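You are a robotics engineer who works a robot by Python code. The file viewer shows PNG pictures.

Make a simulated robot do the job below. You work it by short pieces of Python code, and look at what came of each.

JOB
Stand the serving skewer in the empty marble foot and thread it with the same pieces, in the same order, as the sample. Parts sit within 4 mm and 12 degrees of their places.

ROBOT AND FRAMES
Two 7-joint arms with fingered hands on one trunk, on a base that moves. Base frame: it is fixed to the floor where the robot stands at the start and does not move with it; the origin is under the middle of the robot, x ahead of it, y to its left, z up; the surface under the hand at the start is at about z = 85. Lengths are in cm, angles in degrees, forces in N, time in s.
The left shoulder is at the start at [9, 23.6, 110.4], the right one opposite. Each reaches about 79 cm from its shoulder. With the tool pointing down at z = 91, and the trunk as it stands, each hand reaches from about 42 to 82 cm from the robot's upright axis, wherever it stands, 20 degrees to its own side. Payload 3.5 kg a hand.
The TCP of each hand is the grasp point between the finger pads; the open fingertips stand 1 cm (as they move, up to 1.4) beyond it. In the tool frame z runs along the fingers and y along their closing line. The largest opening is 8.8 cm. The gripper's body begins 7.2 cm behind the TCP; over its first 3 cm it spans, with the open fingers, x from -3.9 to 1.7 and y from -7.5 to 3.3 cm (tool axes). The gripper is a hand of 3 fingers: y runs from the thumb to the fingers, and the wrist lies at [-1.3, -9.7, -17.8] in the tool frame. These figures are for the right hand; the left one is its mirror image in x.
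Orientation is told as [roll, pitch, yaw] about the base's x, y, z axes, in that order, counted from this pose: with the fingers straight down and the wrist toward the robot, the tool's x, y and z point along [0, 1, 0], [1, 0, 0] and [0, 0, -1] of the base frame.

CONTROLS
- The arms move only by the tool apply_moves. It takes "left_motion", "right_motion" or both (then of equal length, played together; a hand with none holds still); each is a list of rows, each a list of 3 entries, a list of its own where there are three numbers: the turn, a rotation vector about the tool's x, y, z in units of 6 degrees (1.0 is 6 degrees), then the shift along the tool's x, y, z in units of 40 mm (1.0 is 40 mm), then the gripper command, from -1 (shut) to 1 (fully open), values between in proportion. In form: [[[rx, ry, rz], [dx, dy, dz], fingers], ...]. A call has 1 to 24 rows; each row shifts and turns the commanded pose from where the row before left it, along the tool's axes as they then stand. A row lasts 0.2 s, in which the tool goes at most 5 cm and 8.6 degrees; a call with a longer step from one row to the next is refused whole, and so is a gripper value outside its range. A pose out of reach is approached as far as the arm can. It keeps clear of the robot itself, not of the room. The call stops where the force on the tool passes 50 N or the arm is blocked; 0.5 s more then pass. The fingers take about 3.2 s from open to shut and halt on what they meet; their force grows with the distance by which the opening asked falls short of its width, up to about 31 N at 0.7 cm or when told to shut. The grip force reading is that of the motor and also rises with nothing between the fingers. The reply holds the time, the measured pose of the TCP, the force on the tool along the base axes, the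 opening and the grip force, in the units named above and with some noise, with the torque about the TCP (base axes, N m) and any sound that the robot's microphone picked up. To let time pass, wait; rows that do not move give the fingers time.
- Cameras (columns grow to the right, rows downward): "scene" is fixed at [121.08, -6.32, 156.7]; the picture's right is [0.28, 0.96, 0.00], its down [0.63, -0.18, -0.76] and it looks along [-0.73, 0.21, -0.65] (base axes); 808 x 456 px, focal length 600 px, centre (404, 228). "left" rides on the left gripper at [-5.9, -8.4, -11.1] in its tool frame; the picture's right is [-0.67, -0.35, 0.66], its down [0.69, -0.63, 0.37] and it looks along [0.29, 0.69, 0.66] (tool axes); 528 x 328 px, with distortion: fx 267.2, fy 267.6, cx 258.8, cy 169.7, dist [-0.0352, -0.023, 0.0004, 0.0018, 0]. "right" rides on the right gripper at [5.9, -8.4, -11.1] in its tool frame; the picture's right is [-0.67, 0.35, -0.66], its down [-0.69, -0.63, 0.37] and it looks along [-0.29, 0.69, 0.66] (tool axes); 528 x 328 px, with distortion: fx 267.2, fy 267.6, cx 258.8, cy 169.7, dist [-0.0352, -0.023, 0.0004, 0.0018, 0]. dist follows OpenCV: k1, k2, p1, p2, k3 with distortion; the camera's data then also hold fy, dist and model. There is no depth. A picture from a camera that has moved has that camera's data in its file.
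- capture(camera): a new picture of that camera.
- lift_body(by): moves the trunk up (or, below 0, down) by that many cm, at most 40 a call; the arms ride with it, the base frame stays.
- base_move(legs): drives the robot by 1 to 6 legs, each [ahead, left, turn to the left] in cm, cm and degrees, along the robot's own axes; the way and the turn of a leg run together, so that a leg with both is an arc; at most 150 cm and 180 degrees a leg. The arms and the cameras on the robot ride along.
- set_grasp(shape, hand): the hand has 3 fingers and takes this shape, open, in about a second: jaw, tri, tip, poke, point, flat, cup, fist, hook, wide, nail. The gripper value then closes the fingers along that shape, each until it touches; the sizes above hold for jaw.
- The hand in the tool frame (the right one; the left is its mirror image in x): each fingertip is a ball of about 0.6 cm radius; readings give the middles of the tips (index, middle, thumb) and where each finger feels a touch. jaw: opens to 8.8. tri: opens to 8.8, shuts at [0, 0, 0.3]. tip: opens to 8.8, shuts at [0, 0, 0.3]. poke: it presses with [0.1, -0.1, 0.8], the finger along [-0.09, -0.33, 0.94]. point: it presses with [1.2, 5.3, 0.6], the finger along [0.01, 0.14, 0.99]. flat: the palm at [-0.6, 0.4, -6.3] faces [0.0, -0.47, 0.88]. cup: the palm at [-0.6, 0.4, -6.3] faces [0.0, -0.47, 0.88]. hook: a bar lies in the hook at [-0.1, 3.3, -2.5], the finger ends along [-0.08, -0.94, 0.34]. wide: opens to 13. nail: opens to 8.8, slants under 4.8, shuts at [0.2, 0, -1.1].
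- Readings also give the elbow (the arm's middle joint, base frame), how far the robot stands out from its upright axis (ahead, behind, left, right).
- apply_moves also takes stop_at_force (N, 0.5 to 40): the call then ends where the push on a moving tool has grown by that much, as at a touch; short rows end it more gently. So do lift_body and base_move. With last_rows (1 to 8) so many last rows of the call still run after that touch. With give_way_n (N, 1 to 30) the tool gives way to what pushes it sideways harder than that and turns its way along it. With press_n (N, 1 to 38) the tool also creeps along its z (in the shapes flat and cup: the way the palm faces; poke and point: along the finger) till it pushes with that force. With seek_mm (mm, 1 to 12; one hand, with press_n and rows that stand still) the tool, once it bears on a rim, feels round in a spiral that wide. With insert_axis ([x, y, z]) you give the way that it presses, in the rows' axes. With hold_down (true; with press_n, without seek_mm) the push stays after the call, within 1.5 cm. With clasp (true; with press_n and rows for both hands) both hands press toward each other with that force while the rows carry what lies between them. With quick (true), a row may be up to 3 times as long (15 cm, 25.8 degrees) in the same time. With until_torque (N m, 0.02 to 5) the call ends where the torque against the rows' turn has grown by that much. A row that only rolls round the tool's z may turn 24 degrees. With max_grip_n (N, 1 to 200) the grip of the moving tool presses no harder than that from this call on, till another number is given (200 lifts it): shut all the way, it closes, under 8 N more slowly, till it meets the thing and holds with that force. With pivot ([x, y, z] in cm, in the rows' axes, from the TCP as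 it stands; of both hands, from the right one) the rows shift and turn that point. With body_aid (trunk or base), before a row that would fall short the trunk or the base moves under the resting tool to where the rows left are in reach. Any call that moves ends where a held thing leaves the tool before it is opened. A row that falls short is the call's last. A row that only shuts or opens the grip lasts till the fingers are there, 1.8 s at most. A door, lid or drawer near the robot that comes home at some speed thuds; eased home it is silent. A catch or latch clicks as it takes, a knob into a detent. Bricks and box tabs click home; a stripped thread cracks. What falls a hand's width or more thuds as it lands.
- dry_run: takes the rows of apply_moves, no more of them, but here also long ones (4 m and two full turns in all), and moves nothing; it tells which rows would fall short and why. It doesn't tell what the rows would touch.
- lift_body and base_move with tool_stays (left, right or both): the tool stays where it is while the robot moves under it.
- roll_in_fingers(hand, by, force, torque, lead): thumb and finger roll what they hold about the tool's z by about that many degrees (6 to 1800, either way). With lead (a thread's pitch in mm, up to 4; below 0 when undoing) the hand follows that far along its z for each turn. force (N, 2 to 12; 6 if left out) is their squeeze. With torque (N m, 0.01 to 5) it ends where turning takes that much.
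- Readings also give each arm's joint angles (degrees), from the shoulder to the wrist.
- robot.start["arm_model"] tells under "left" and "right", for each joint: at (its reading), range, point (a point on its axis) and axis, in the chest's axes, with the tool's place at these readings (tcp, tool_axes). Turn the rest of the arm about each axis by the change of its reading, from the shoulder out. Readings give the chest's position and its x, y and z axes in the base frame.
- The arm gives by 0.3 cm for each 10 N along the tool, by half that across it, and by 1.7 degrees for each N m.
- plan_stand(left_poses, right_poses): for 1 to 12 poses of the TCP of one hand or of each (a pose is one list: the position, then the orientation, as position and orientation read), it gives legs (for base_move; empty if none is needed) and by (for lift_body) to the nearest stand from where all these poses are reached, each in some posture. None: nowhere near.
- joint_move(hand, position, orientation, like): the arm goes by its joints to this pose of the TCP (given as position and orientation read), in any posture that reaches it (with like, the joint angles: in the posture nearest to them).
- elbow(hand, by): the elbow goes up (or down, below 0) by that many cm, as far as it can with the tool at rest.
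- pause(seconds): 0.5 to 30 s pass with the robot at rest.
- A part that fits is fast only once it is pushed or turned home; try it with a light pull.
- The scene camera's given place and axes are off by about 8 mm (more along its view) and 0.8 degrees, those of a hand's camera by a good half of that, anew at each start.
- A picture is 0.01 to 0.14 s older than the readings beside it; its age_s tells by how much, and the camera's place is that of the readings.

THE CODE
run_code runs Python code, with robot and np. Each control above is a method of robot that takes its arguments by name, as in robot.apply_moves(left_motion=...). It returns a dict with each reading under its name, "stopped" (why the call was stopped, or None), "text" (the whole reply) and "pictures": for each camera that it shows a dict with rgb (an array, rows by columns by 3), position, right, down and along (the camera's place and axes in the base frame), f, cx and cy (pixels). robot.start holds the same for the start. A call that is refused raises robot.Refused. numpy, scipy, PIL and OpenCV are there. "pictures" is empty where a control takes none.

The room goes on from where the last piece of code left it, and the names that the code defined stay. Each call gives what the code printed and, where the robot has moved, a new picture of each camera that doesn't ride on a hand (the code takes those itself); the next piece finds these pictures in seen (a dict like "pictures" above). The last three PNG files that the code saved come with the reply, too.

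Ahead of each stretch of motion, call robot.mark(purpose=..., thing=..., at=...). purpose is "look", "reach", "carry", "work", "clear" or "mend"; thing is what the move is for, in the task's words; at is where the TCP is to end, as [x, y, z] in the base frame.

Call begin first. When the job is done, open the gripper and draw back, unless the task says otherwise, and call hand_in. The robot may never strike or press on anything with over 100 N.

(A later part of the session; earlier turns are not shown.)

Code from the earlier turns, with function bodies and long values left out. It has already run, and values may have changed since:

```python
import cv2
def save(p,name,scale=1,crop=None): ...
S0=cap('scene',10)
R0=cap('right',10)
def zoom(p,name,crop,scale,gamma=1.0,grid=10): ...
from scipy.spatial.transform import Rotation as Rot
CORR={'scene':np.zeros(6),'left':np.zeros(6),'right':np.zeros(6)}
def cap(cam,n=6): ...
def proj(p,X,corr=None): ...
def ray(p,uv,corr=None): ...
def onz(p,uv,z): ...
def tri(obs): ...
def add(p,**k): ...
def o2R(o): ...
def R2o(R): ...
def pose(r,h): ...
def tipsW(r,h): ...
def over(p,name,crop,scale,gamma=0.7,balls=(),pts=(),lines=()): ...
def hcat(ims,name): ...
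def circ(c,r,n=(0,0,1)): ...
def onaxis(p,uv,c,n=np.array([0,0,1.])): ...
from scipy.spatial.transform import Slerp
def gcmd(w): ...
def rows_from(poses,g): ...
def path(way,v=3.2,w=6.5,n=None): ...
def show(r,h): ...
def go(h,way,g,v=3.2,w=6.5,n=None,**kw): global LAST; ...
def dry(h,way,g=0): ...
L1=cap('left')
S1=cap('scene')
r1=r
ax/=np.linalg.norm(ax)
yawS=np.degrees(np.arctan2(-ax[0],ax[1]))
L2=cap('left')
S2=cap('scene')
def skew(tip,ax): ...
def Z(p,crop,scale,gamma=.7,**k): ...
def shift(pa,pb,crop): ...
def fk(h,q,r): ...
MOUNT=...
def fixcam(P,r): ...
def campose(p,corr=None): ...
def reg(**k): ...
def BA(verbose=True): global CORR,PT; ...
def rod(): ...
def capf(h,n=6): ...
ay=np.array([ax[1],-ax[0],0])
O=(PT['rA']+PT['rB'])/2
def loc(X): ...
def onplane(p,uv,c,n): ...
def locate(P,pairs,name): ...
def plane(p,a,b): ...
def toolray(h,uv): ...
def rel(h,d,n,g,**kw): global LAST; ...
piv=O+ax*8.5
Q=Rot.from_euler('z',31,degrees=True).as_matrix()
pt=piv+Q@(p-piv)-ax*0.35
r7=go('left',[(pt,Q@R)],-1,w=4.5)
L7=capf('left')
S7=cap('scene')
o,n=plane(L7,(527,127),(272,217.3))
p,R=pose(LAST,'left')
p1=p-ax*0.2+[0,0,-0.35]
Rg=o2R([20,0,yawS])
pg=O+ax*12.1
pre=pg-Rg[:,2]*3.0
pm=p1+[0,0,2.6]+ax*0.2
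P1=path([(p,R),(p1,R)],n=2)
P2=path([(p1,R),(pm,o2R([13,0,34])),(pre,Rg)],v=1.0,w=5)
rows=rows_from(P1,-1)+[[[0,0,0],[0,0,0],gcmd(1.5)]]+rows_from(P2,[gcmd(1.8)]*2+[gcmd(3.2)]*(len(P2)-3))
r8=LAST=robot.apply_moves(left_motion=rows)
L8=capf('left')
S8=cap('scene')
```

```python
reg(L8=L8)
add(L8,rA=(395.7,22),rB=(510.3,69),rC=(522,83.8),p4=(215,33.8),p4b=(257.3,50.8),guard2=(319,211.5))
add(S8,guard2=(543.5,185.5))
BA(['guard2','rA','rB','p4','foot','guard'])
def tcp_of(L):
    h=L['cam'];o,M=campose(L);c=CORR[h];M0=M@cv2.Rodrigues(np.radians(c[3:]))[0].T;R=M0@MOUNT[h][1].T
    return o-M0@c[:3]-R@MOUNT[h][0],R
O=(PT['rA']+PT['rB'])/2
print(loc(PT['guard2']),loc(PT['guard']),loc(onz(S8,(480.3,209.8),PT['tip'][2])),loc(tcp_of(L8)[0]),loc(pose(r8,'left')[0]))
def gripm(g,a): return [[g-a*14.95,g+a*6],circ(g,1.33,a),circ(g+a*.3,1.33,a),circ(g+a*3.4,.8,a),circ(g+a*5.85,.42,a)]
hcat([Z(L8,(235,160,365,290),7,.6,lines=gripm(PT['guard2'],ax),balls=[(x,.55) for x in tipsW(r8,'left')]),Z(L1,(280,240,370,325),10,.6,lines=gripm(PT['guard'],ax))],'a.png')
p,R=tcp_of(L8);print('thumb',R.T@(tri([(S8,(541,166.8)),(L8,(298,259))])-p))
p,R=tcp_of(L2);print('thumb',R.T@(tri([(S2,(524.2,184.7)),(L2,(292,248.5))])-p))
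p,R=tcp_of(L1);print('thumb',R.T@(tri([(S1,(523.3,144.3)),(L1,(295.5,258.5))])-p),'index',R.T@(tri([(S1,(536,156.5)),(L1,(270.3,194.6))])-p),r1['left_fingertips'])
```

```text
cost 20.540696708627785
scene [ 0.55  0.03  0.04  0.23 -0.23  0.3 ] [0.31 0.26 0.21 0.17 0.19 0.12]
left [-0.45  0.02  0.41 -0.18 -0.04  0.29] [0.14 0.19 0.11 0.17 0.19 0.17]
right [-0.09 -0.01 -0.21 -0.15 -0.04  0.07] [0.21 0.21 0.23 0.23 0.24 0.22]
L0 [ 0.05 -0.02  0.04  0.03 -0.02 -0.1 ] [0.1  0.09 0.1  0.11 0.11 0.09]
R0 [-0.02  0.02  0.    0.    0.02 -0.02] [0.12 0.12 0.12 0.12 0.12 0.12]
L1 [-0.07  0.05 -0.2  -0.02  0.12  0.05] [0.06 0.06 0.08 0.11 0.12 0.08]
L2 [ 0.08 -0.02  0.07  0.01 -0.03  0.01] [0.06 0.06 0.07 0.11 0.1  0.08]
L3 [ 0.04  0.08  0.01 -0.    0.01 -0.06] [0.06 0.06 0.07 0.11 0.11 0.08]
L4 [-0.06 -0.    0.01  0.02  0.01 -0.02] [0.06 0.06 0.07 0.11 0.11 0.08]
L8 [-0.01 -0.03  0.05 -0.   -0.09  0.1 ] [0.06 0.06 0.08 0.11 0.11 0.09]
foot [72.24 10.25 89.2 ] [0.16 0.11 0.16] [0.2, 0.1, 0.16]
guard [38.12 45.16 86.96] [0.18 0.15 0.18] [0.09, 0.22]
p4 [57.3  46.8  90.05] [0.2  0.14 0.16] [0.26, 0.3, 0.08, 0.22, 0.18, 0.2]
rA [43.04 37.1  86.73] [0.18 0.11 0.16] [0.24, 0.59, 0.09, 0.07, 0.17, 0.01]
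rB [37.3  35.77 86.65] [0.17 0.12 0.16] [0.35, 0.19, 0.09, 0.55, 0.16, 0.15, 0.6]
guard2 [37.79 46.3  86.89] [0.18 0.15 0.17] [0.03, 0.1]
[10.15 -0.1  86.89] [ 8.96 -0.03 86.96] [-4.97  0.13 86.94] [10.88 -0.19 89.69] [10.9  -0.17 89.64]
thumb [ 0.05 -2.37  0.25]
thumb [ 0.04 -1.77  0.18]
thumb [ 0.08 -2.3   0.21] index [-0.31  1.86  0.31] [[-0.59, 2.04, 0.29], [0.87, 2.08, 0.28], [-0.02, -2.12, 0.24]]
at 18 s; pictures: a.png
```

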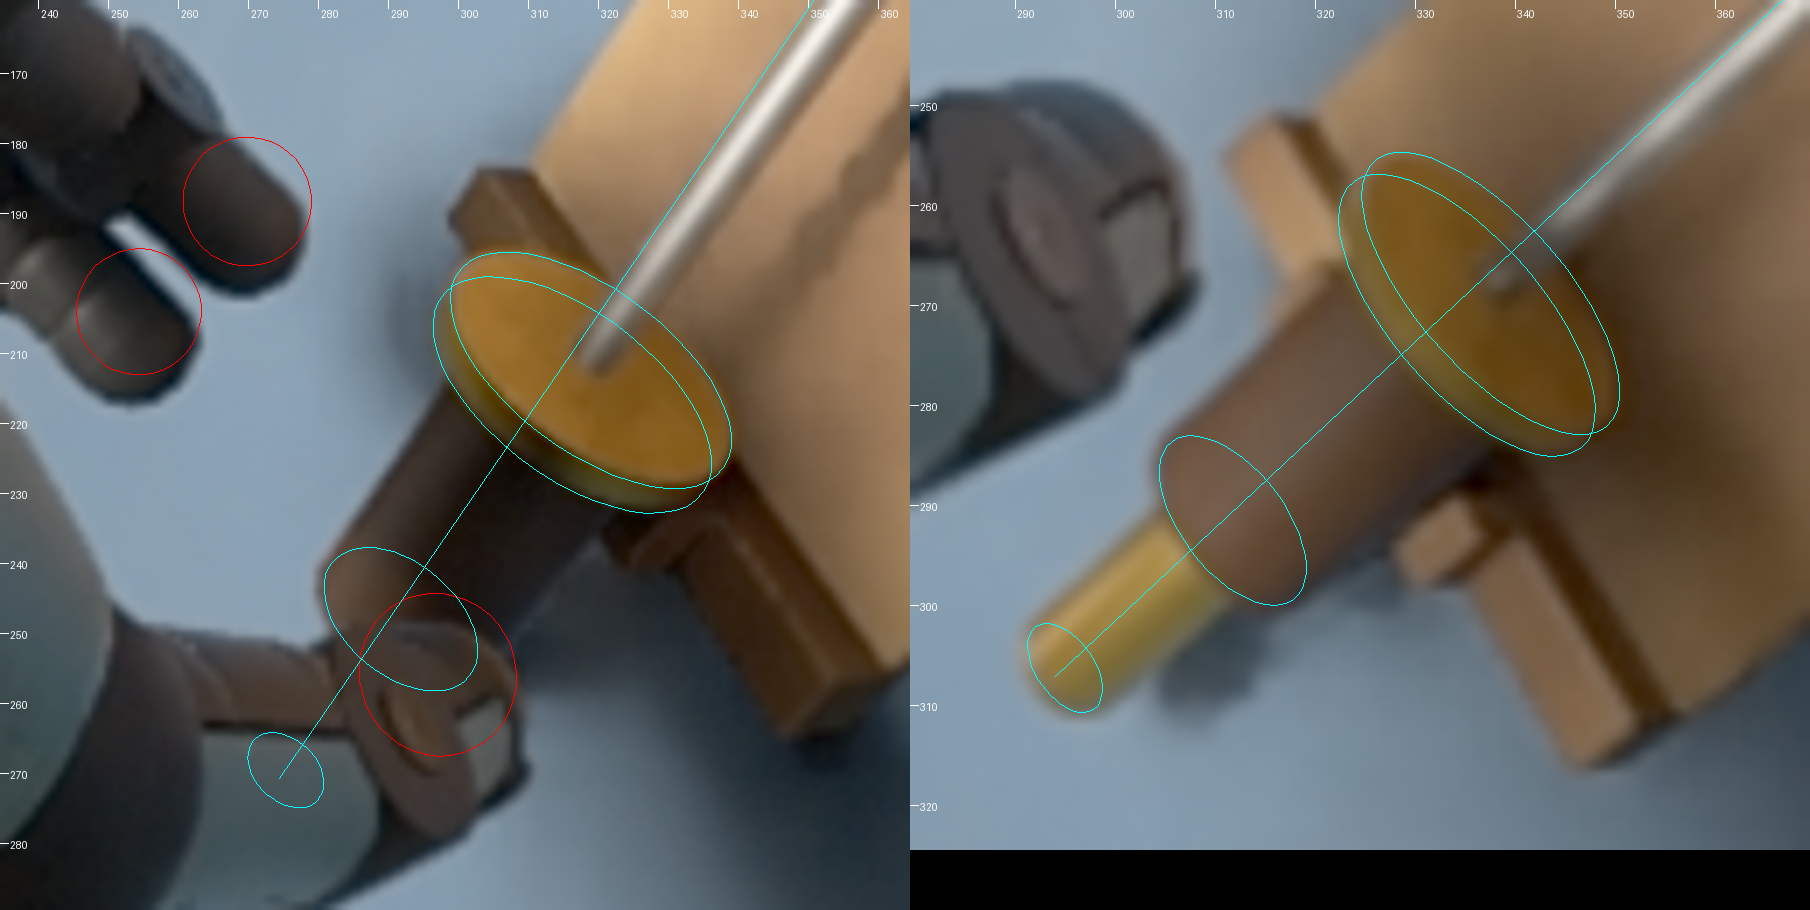

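```python
C=O+ax*12.33-ay*0.13;C[2]=86.88
Rg=o2R([19,0,yawS+0.7]);G=C-Rg[:,2]*0.1
robot.mark(purpose='mend',thing='serving skewer',at=G.tolist())
r9=go('left',[(G,Rg)],gcmd(2.9),v=1.0)
L9=capf('left');S9=cap('scene')
p,R=pose(r9,'left');print(R.T@(C-p),[loc(x) for x in tipsW(r9,'left')])
over(L9,'a.png',(170,0,528,328),3,0.7,lines=gripm(PT['guard2'],ax),pts=[PT[k] for k in('rA','rB','rC','p4','p4b')])
Z(S9,(505,150,595,215),14,balls=[(x,.55) for x in tipsW(r9,'left')]).save('b.png')
```

```text
stopped: None t 19.7
{'position': [37.15, 48.59, 86.84], 'orientation': [19.0, 0.1, 13.8], 'ft_force': [-0.2, 0.0, -0.5], 'ft_torque': [0.01, -0.02, 0.0], 'grip_width': 2.84, 'finger_force': 0.1, 'shape': 'jaw', 'fingertips': [[-0.49, 2.03, 0.3], [0.91, 2.03, 0.24], [0.0, -2.04, 0.36]], 'joint angles': [41.0, 120.8, -62.1, 135.7, 51.5, -57.3, 93.6], 'elbow': [8.93, 50.87, 122.88]}
{"left joints allow a turn about the tool's z of": [20.0, -50.0], 'trunk travel left (down, up)': [-18.1, 27.3], 'robot x, y, heading': [0.09, 0.11, -0.2], 'chest position': [3.33, 0.13, 110.24]}
target [37.27 48.39 86.97] [19.    0.   13.72]
[-0.17  0.07 -0.1 ] [array([12.18,  1.83, 86.39]), array([13.49,  1.81, 86.91]), array([12.61, -2.24, 86.5 ])]
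at 20 s; pictures: scene, a.png, b.png
```

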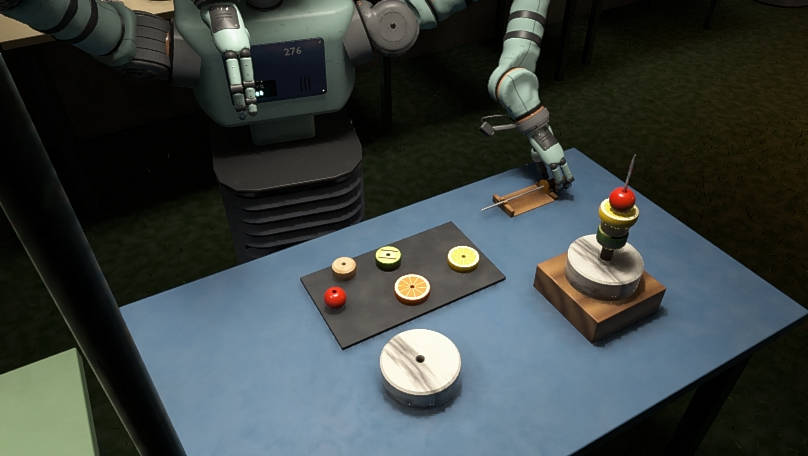

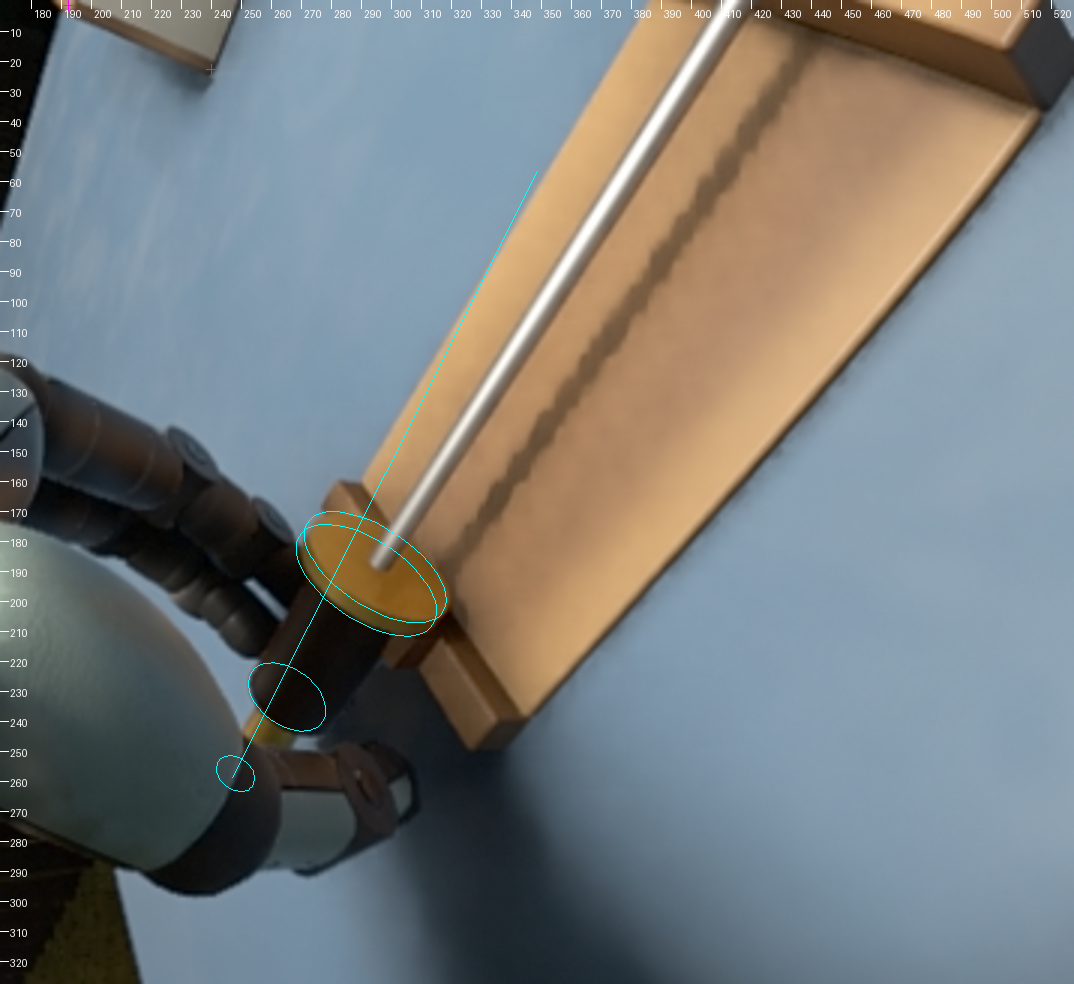

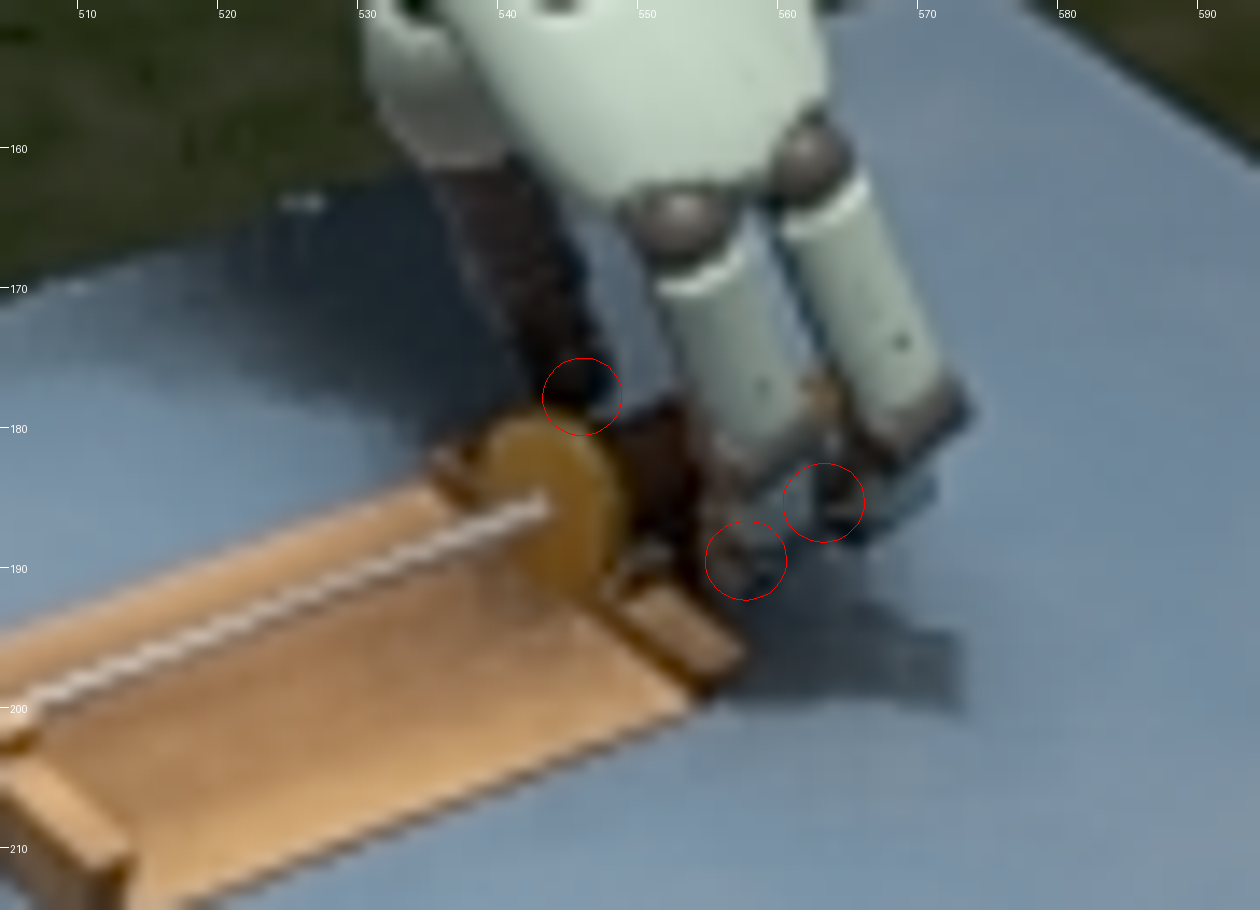

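```python
p,R=pose(LAST,'left');d=R.T@(-0.25*ax+0.05*ay+[0,0,0.1])/4
r10=LAST=robot.apply_moves(left_motion=[[[0,0,0],d.tolist(),gcmd(2.9)],[[0,0,0],[0,0,0],-1],[[0,0,0],[0,0,0],-1],[[0,0,0],[0,0,0],-1]],max_grip_n=10)
show(LAST,'left')
L10=capf('left');S10=cap('scene')
print([loc(x) for x in tipsW(r10,'left')])
def gripm(g,a): return [[g+a*t for t in np.linspace(-10,6,17)],circ(g,1.33,a),circ(g+a*.3,1.33,a),circ(g+a*3.5,.85,a),circ(g+a*5.9,.44,a)]
over(L10,'a.png',(170,0,528,328),3,0.7,lines=gripm(PT['guard2'],ax))
Z(S10,(470,150,595,215),12).save('b.png')
```

```text
stopped: None t 21.4
{'position': [37.35, 48.4, 87.09], 'orientation': [19.2, 0.0, 13.7], 'ft_force': [1.7, 1.5, 0.3], 'mean force': [1.83, 0.63, 0.07], 'ft_torque': [0.06, 0.0, -0.02], 'grip_width': 1.46, 'finger_force': 9.8, 'shape': 'jaw', 'fingertips': [[-0.43, 1.36, 0.36], [0.94, 1.22, 0.28], [-0.01, -1.16, 0.25]], 'touch': [[-0.4, 0.91, 0.26], [0.84, 0.89, 0.28], [0.08, -0.86, 0.11]], 'joint angles': [41.2, 120.7, -61.7, 135.8, 52.1, -57.8, 93.4], 'elbow': [8.93, 50.91, 122.92]}
{"left joints allow a turn about the tool's z of": [20.0, -50.0], 'trunk travel left (down, up)': [-18.1, 27.3], 'robot x, y, heading': [0.09, 0.11, -0.2], 'chest position': [3.36, 0.14, 110.23]}
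[array([12.02,  1.31, 86.61]), array([13.28,  1.16, 87.13]), array([12.35, -1.21, 86.85])]
at 21 s; pictures: scene, a.png, b.png
```

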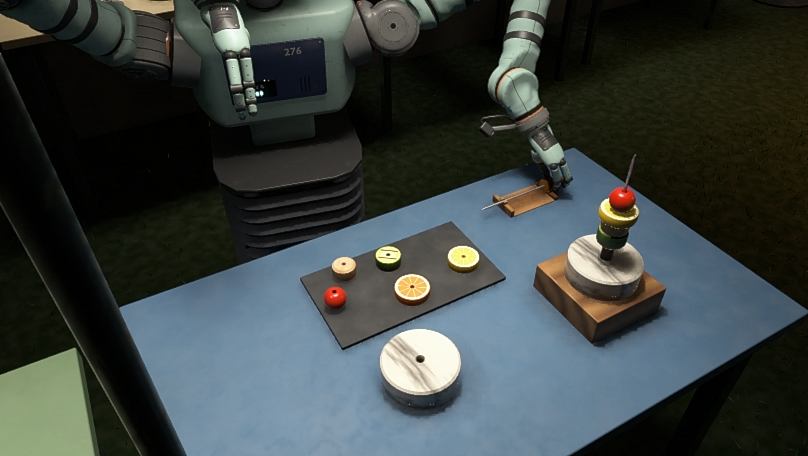

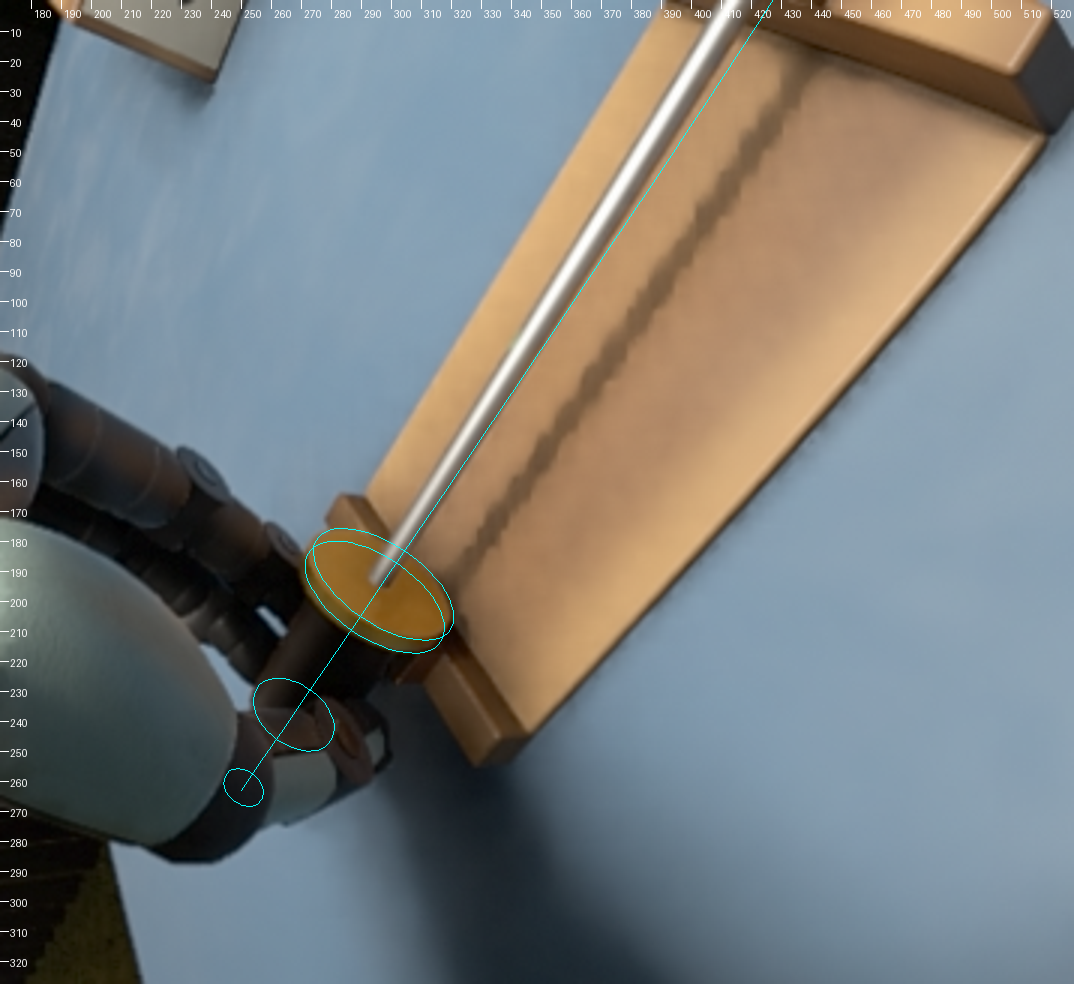

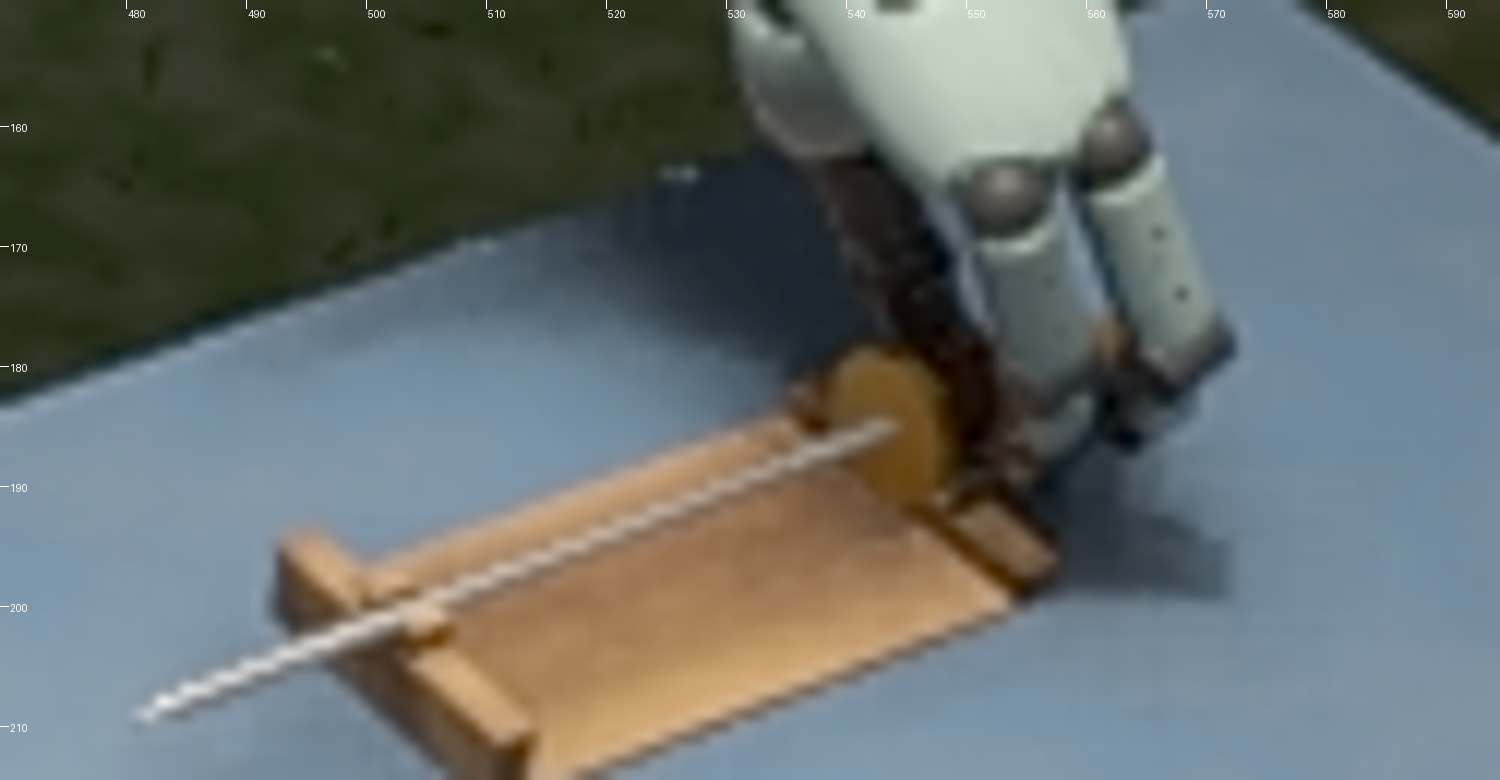

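```python
F=PT['foot']
robot.mark(purpose='carry',thing='serving skewer',at=(F+[0,0,1.6]).tolist())
p,R=pose(LAST,'left')
r11=go('left',[(p+[0,0,3.0]-ax*0.2,R)],-1,v=1.4)
L11=capf('left');S11=cap('scene')
hcat([Z(L10,(200,0,528,328),2),Z(L11,(200,0,528,328),2)],'a.png')
Z(S11,(470,140,595,215),12).save('b.png')
```

```text
stopped: None t 22.6
{'position': [37.32, 48.2, 90.05], 'orientation': [19.1, 0.1, 13.7], 'ft_force': [-0.1, 0.1, -0.9], 'ft_torque': [-0.01, -0.01, 0.04], 'grip_width': 1.47, 'finger_force': 10.2, 'shape': 'jaw', 'fingertips': [[-0.43, 1.36, 0.36], [0.94, 1.22, 0.28], [-0.01, -1.16, 0.25]], 'touch': [[-0.47, 0.91, 0.18], [0.94, 0.94, 0.29], [-0.05, -0.76, 0.26]], 'joint angles': [42.9, 125.1, -58.7, 136.9, 59.4, -56.5, 88.5], 'elbow': [7.49, 50.23, 124.69]}
{"left joints allow a turn about the tool's z of": [20.0, -50.0], 'trunk travel left (down, up)': [-18.1, 27.3], 'robot x, y, heading': [0.09, 0.11, -0.2], 'chest position': [3.32, 0.12, 110.24]}
target [37.4  48.21 90.09] [19.2  0.  13.7]
at 23 s; pictures: scene, a.png, b.png
```

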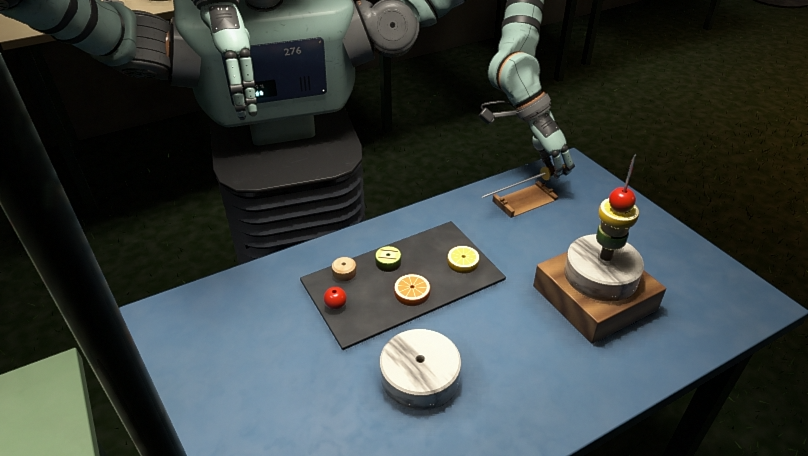

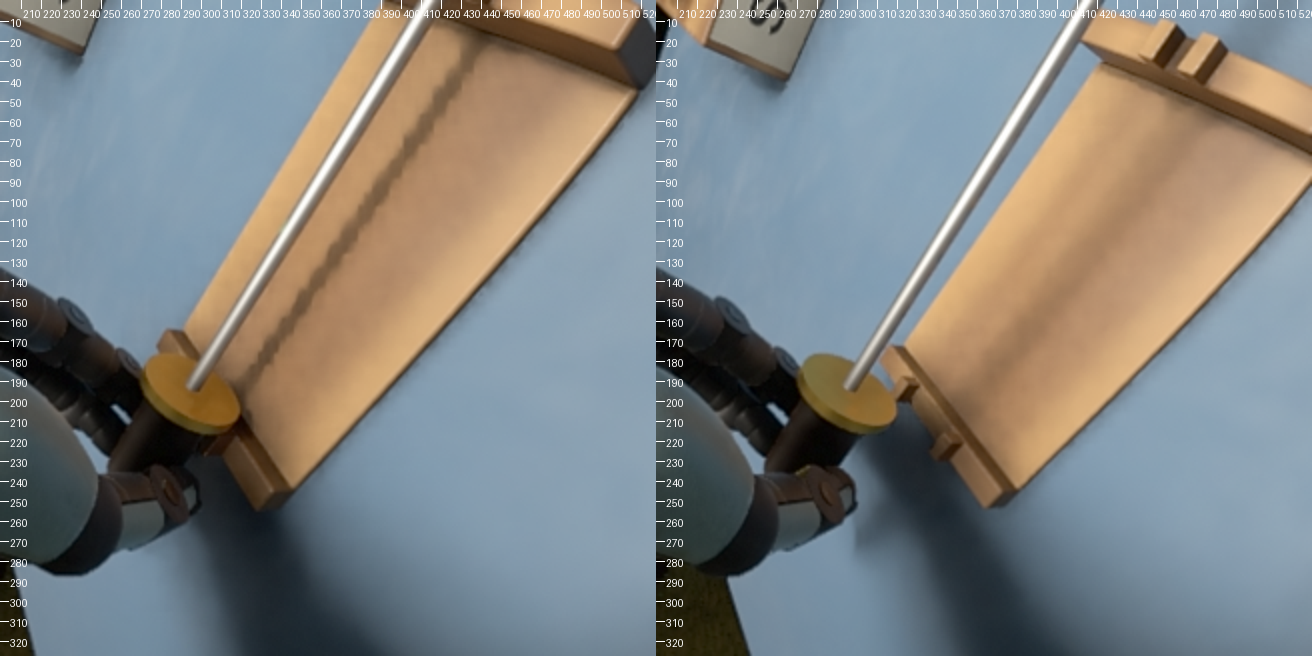

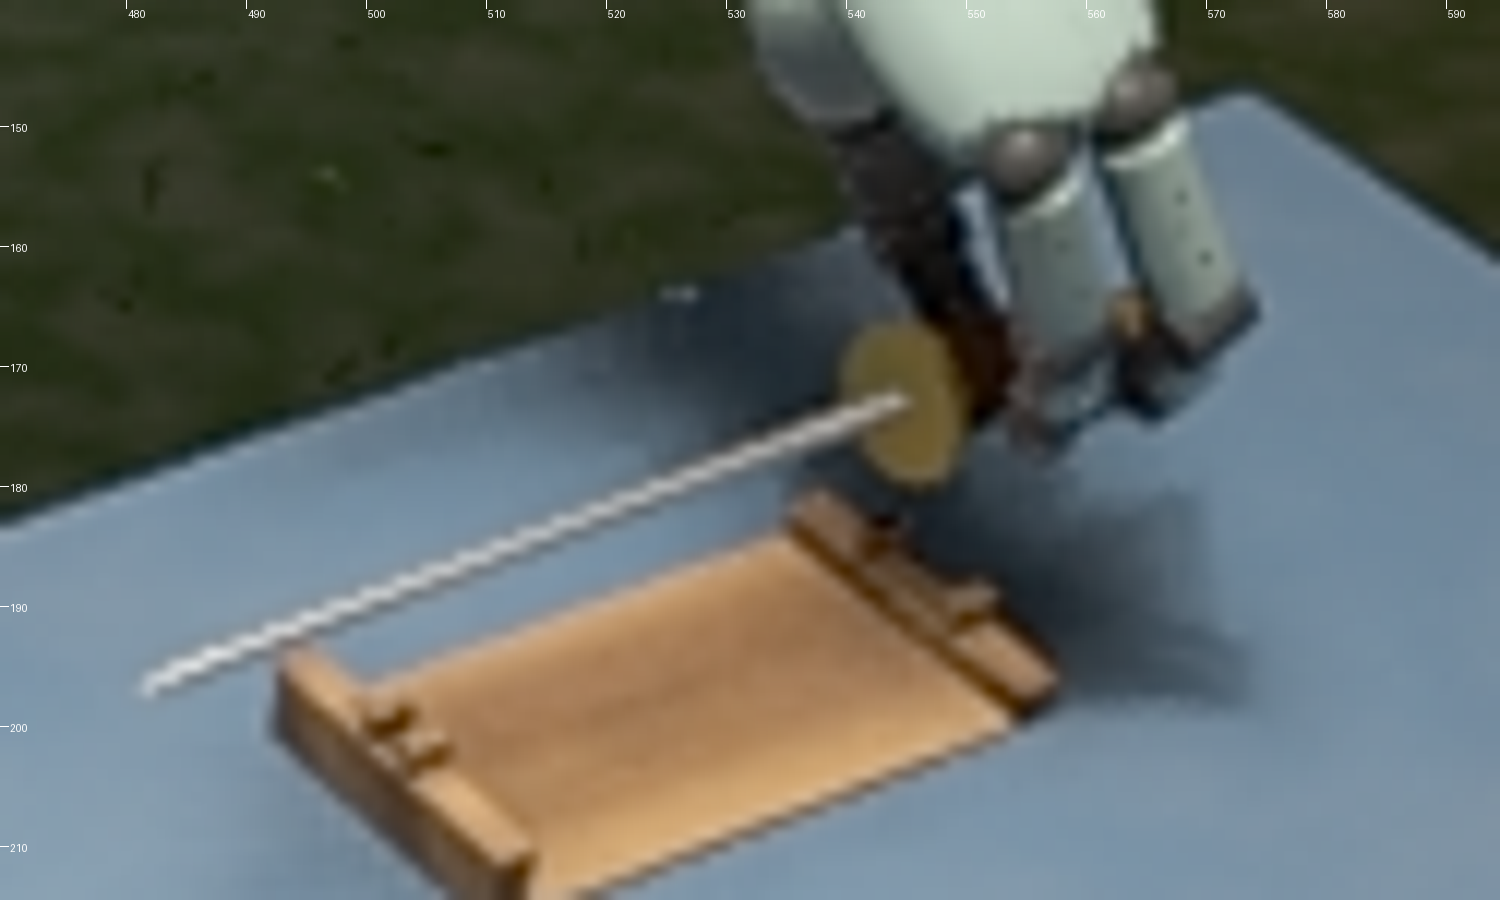

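```python
locate(L11,[(PT['p4b'],(265.5,39.5)),(PT['p4'],(224,21.5))],'L11')
p,R=pose(r11,'left')
o,n=plane(L11,(415.2,0),(296.5,193.2))
gW=tri([(L11,(296.5,193.2)),(S11,(544.7,172.6))]);tW=onplane(S11,(480.8,197),o,n)
gT=R.T@(gW-p);aT=R.T@(gW-tW);print(np.linalg.norm(aT));aT/=np.linalg.norm(aT);print(gT,aT,R.T@ax,tW,gW)
def align(R,aT,tgt=np.array([0,0,-1.])):
    a=R@aT;v=np.cross(a,tgt);s=np.linalg.norm(v)
    return Rot.from_rotvec(v/s*np.arctan2(s,a@tgt)).as_matrix()@R
Rf=align(o2R([-71,0,30]),aT);print(R2o(Rf))
eT=gT+aT*5.95
ph=F+[0,0,2.5]-Rf@eT
sl=Slerp([0,1],Rot.from_matrix([R,Rf]))
way=[(np.array([41,40,97.5]),sl(.22).as_matrix()),(np.array([55,22,100.5]),sl(.7).as_matrix()),(ph,Rf)]
rows=rows_from(path([(p,R)]+way,v=3,w=6),-1);print(len(rows))
d=robot.dry_run(left_motion=rows);print(d['text'])
if 'every row is in reach' in d['text']:
    r12=go('left',way,-1,v=3,w=6)
    L12=capf('left');S12=cap('scene',10);R12=capf('right',10)
    hcat([Z(L12,(150,0,528,328),3),Z(R12,(60,0,260,160),4)],'a.png')
    Z(S12,(350,170,520,400),5).save('b.png')
```

```text
L11 [-0.03 -0.03  0.04  0.01  0.   -0.01] 0.34135749347200317
15.233318873869194
[-2.06 -0.1  -0.61] [ 0.94 -0.02  0.34] [0.94 0.01 0.33] [41.65 31.37 90.16] [37.73 46.09 89.96]
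[-70.13  -1.19  29.99]
21
every row is in reach
left fingertips at the last pose, as now bent (base frame): [[73.7, 10.6, 96.1], [73.5, 11.0, 94.8], [71.4, 9.6, 95.6]]
stopped: None t 27.3
{'position': [72.38, 10.47, 95.67], 'orientation': [-70.0, -1.2, 30.0], 'ft_force': [0.4, 0.2, -0.3], 'ft_torque': [-0.03, 0.02, 0.0], 'grip_width': 1.38, 'finger_force': 9.2, 'shape': 'jaw', 'fingertips': [[-0.46, 1.24, 0.28], [0.96, 1.31, 0.33], [0.04, -1.25, 0.17]], 'touch': [[-0.38, 0.94, 0.15], [0.95, 0.85, 0.31], [-0.02, -0.87, 0.19]], 'joint angles': [61.2, 42.7, -41.2, 85.3, 29.7, -37.8, 130.2], 'elbow': [32.39, 37.83, 97.21]}
{"left joints allow a turn about the tool's z of": [100.0, -110.0], 'trunk travel left (down, up)': [-18.1, 27.3], 'robot x, y, heading': [0.09, 0.11, -0.2], 'chest position': [3.29, 0.05, 110.19]}
target [72.31 10.43 95.5 ] [-70.13  -1.19  29.99]
at 27 s; pictures: scene, a.png, b.png
```

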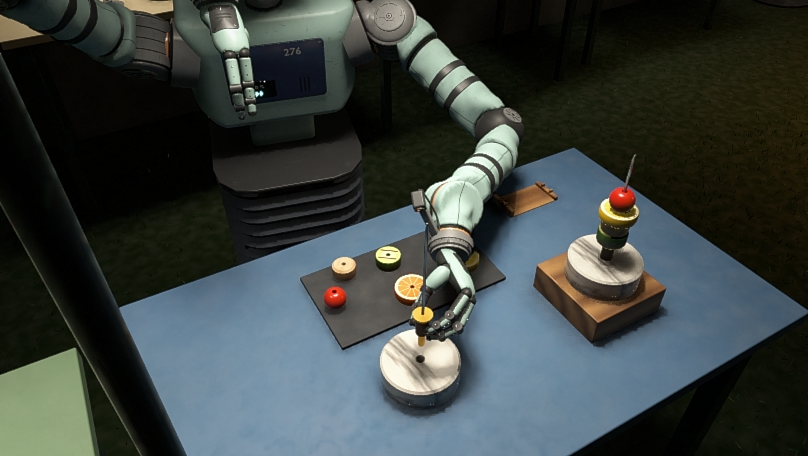

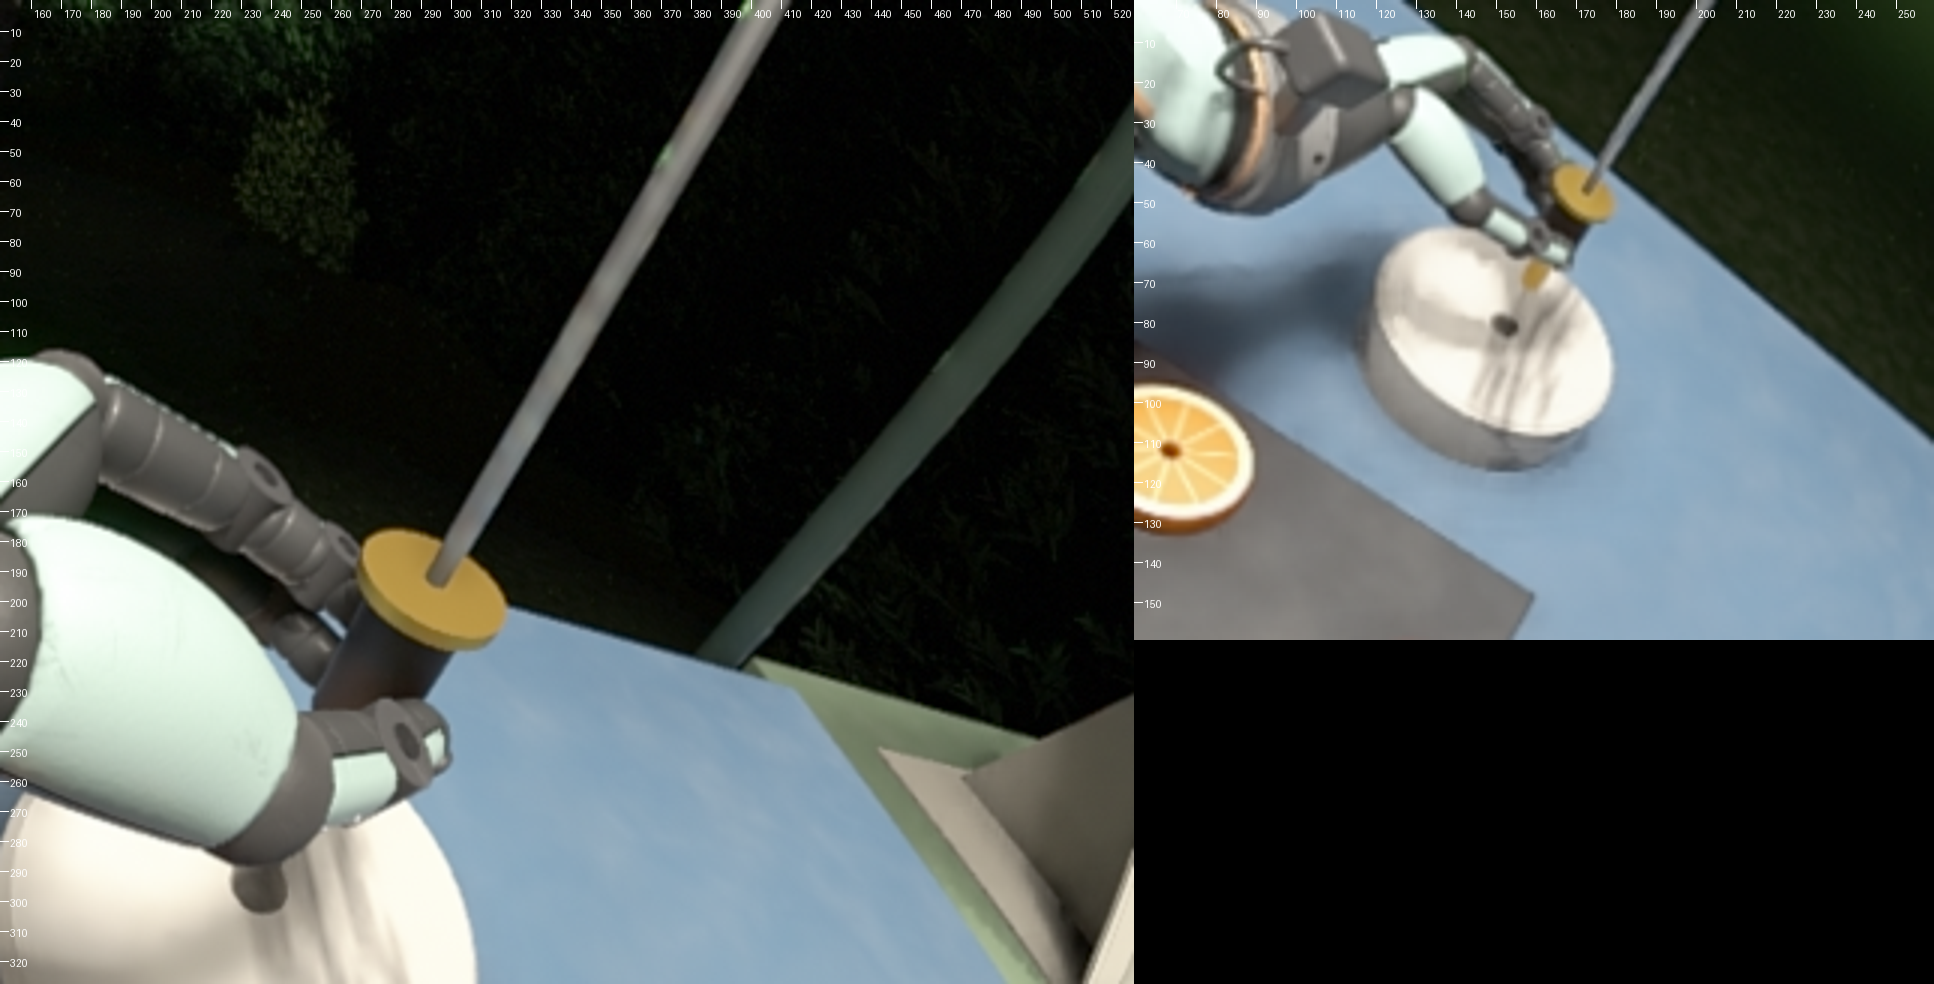

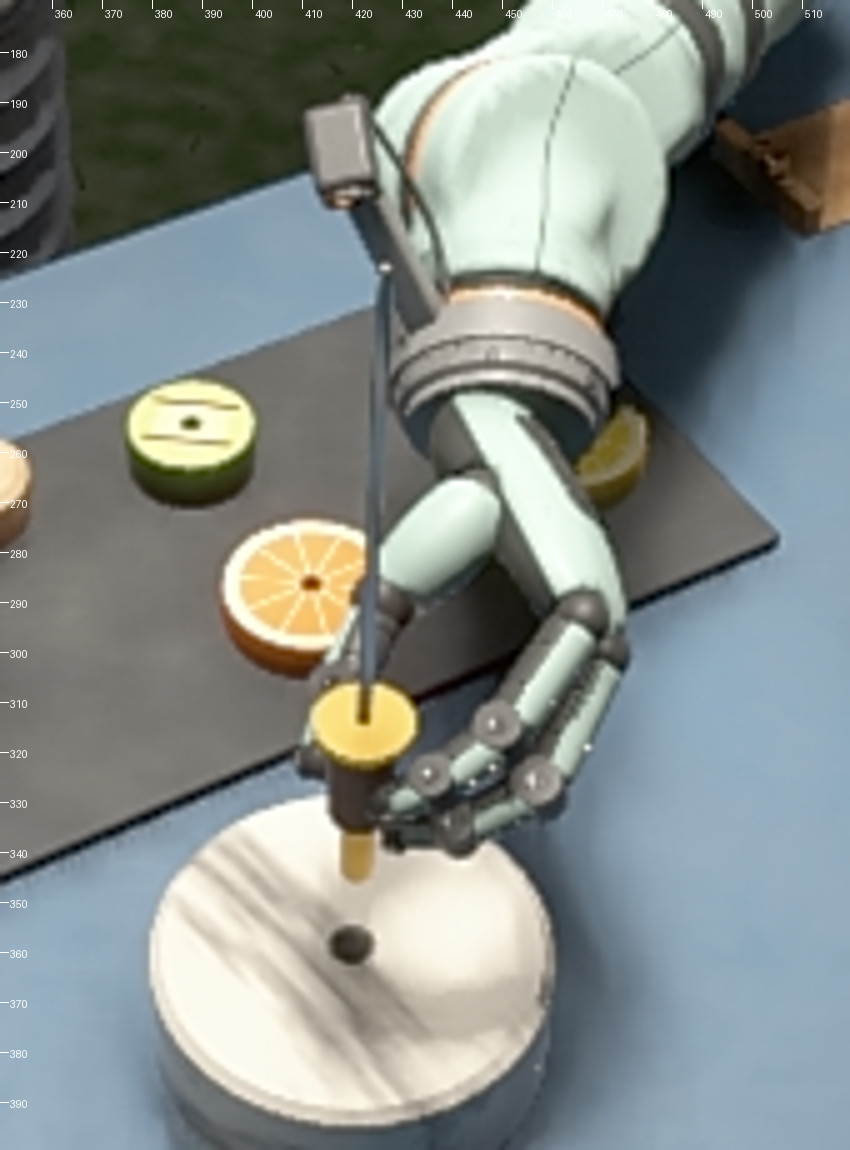

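```python
hcat([Z(S12,(400,300,440,370),14,.8),Z(R12,(140,35,190,95),14,.8),Z(L12,(215,275,260,315),12,.9)],'a.png')
def cen(p,uv,r,dark=True,ch=None):
    u,v=uv;x0,y0=int(round(u-r-1)),int(round(v-r-1));a=p['rgb'][y0:y0+int(2*r)+4,x0:x0+int(2*r)+4]
    a=a.mean(2) if ch is None else a[...,ch]
    Y,X=np.mgrid[y0:y0+a.shape[0],x0:x0+a.shape[1]]
    for i in range(3):
        d=np.hypot(X-u,Y-v);bg=np.median(a[(d>r-1)&(d<r+.7)]);fg=np.median(a[d<r*.35])
        w=np.clip(((a-bg)/(fg-bg)-.2)/.5,0,1)*(d<r);u,v=(w*X).sum()/w.sum(),(w*Y).sum()/w.sum()
    return np.array([u,v])
print(cen(S12,(419.8,358.3),6.5),cen(S0,(419.8,358.3),6.5),cen(R12,(152.3,80.8),5),cen(R0,(152.3,81.2),5),cen(R12,(68.7,112),4.5),cen(R0,(68.9,112.7),4.5))
```

```text
[419.66 359.11] [419.61 358.62] [152.74  81.09] [152.49  81.62] [ 68.65 112.18] [ 68.98 112.8 ]
at 27 s; pictures: a.png
```

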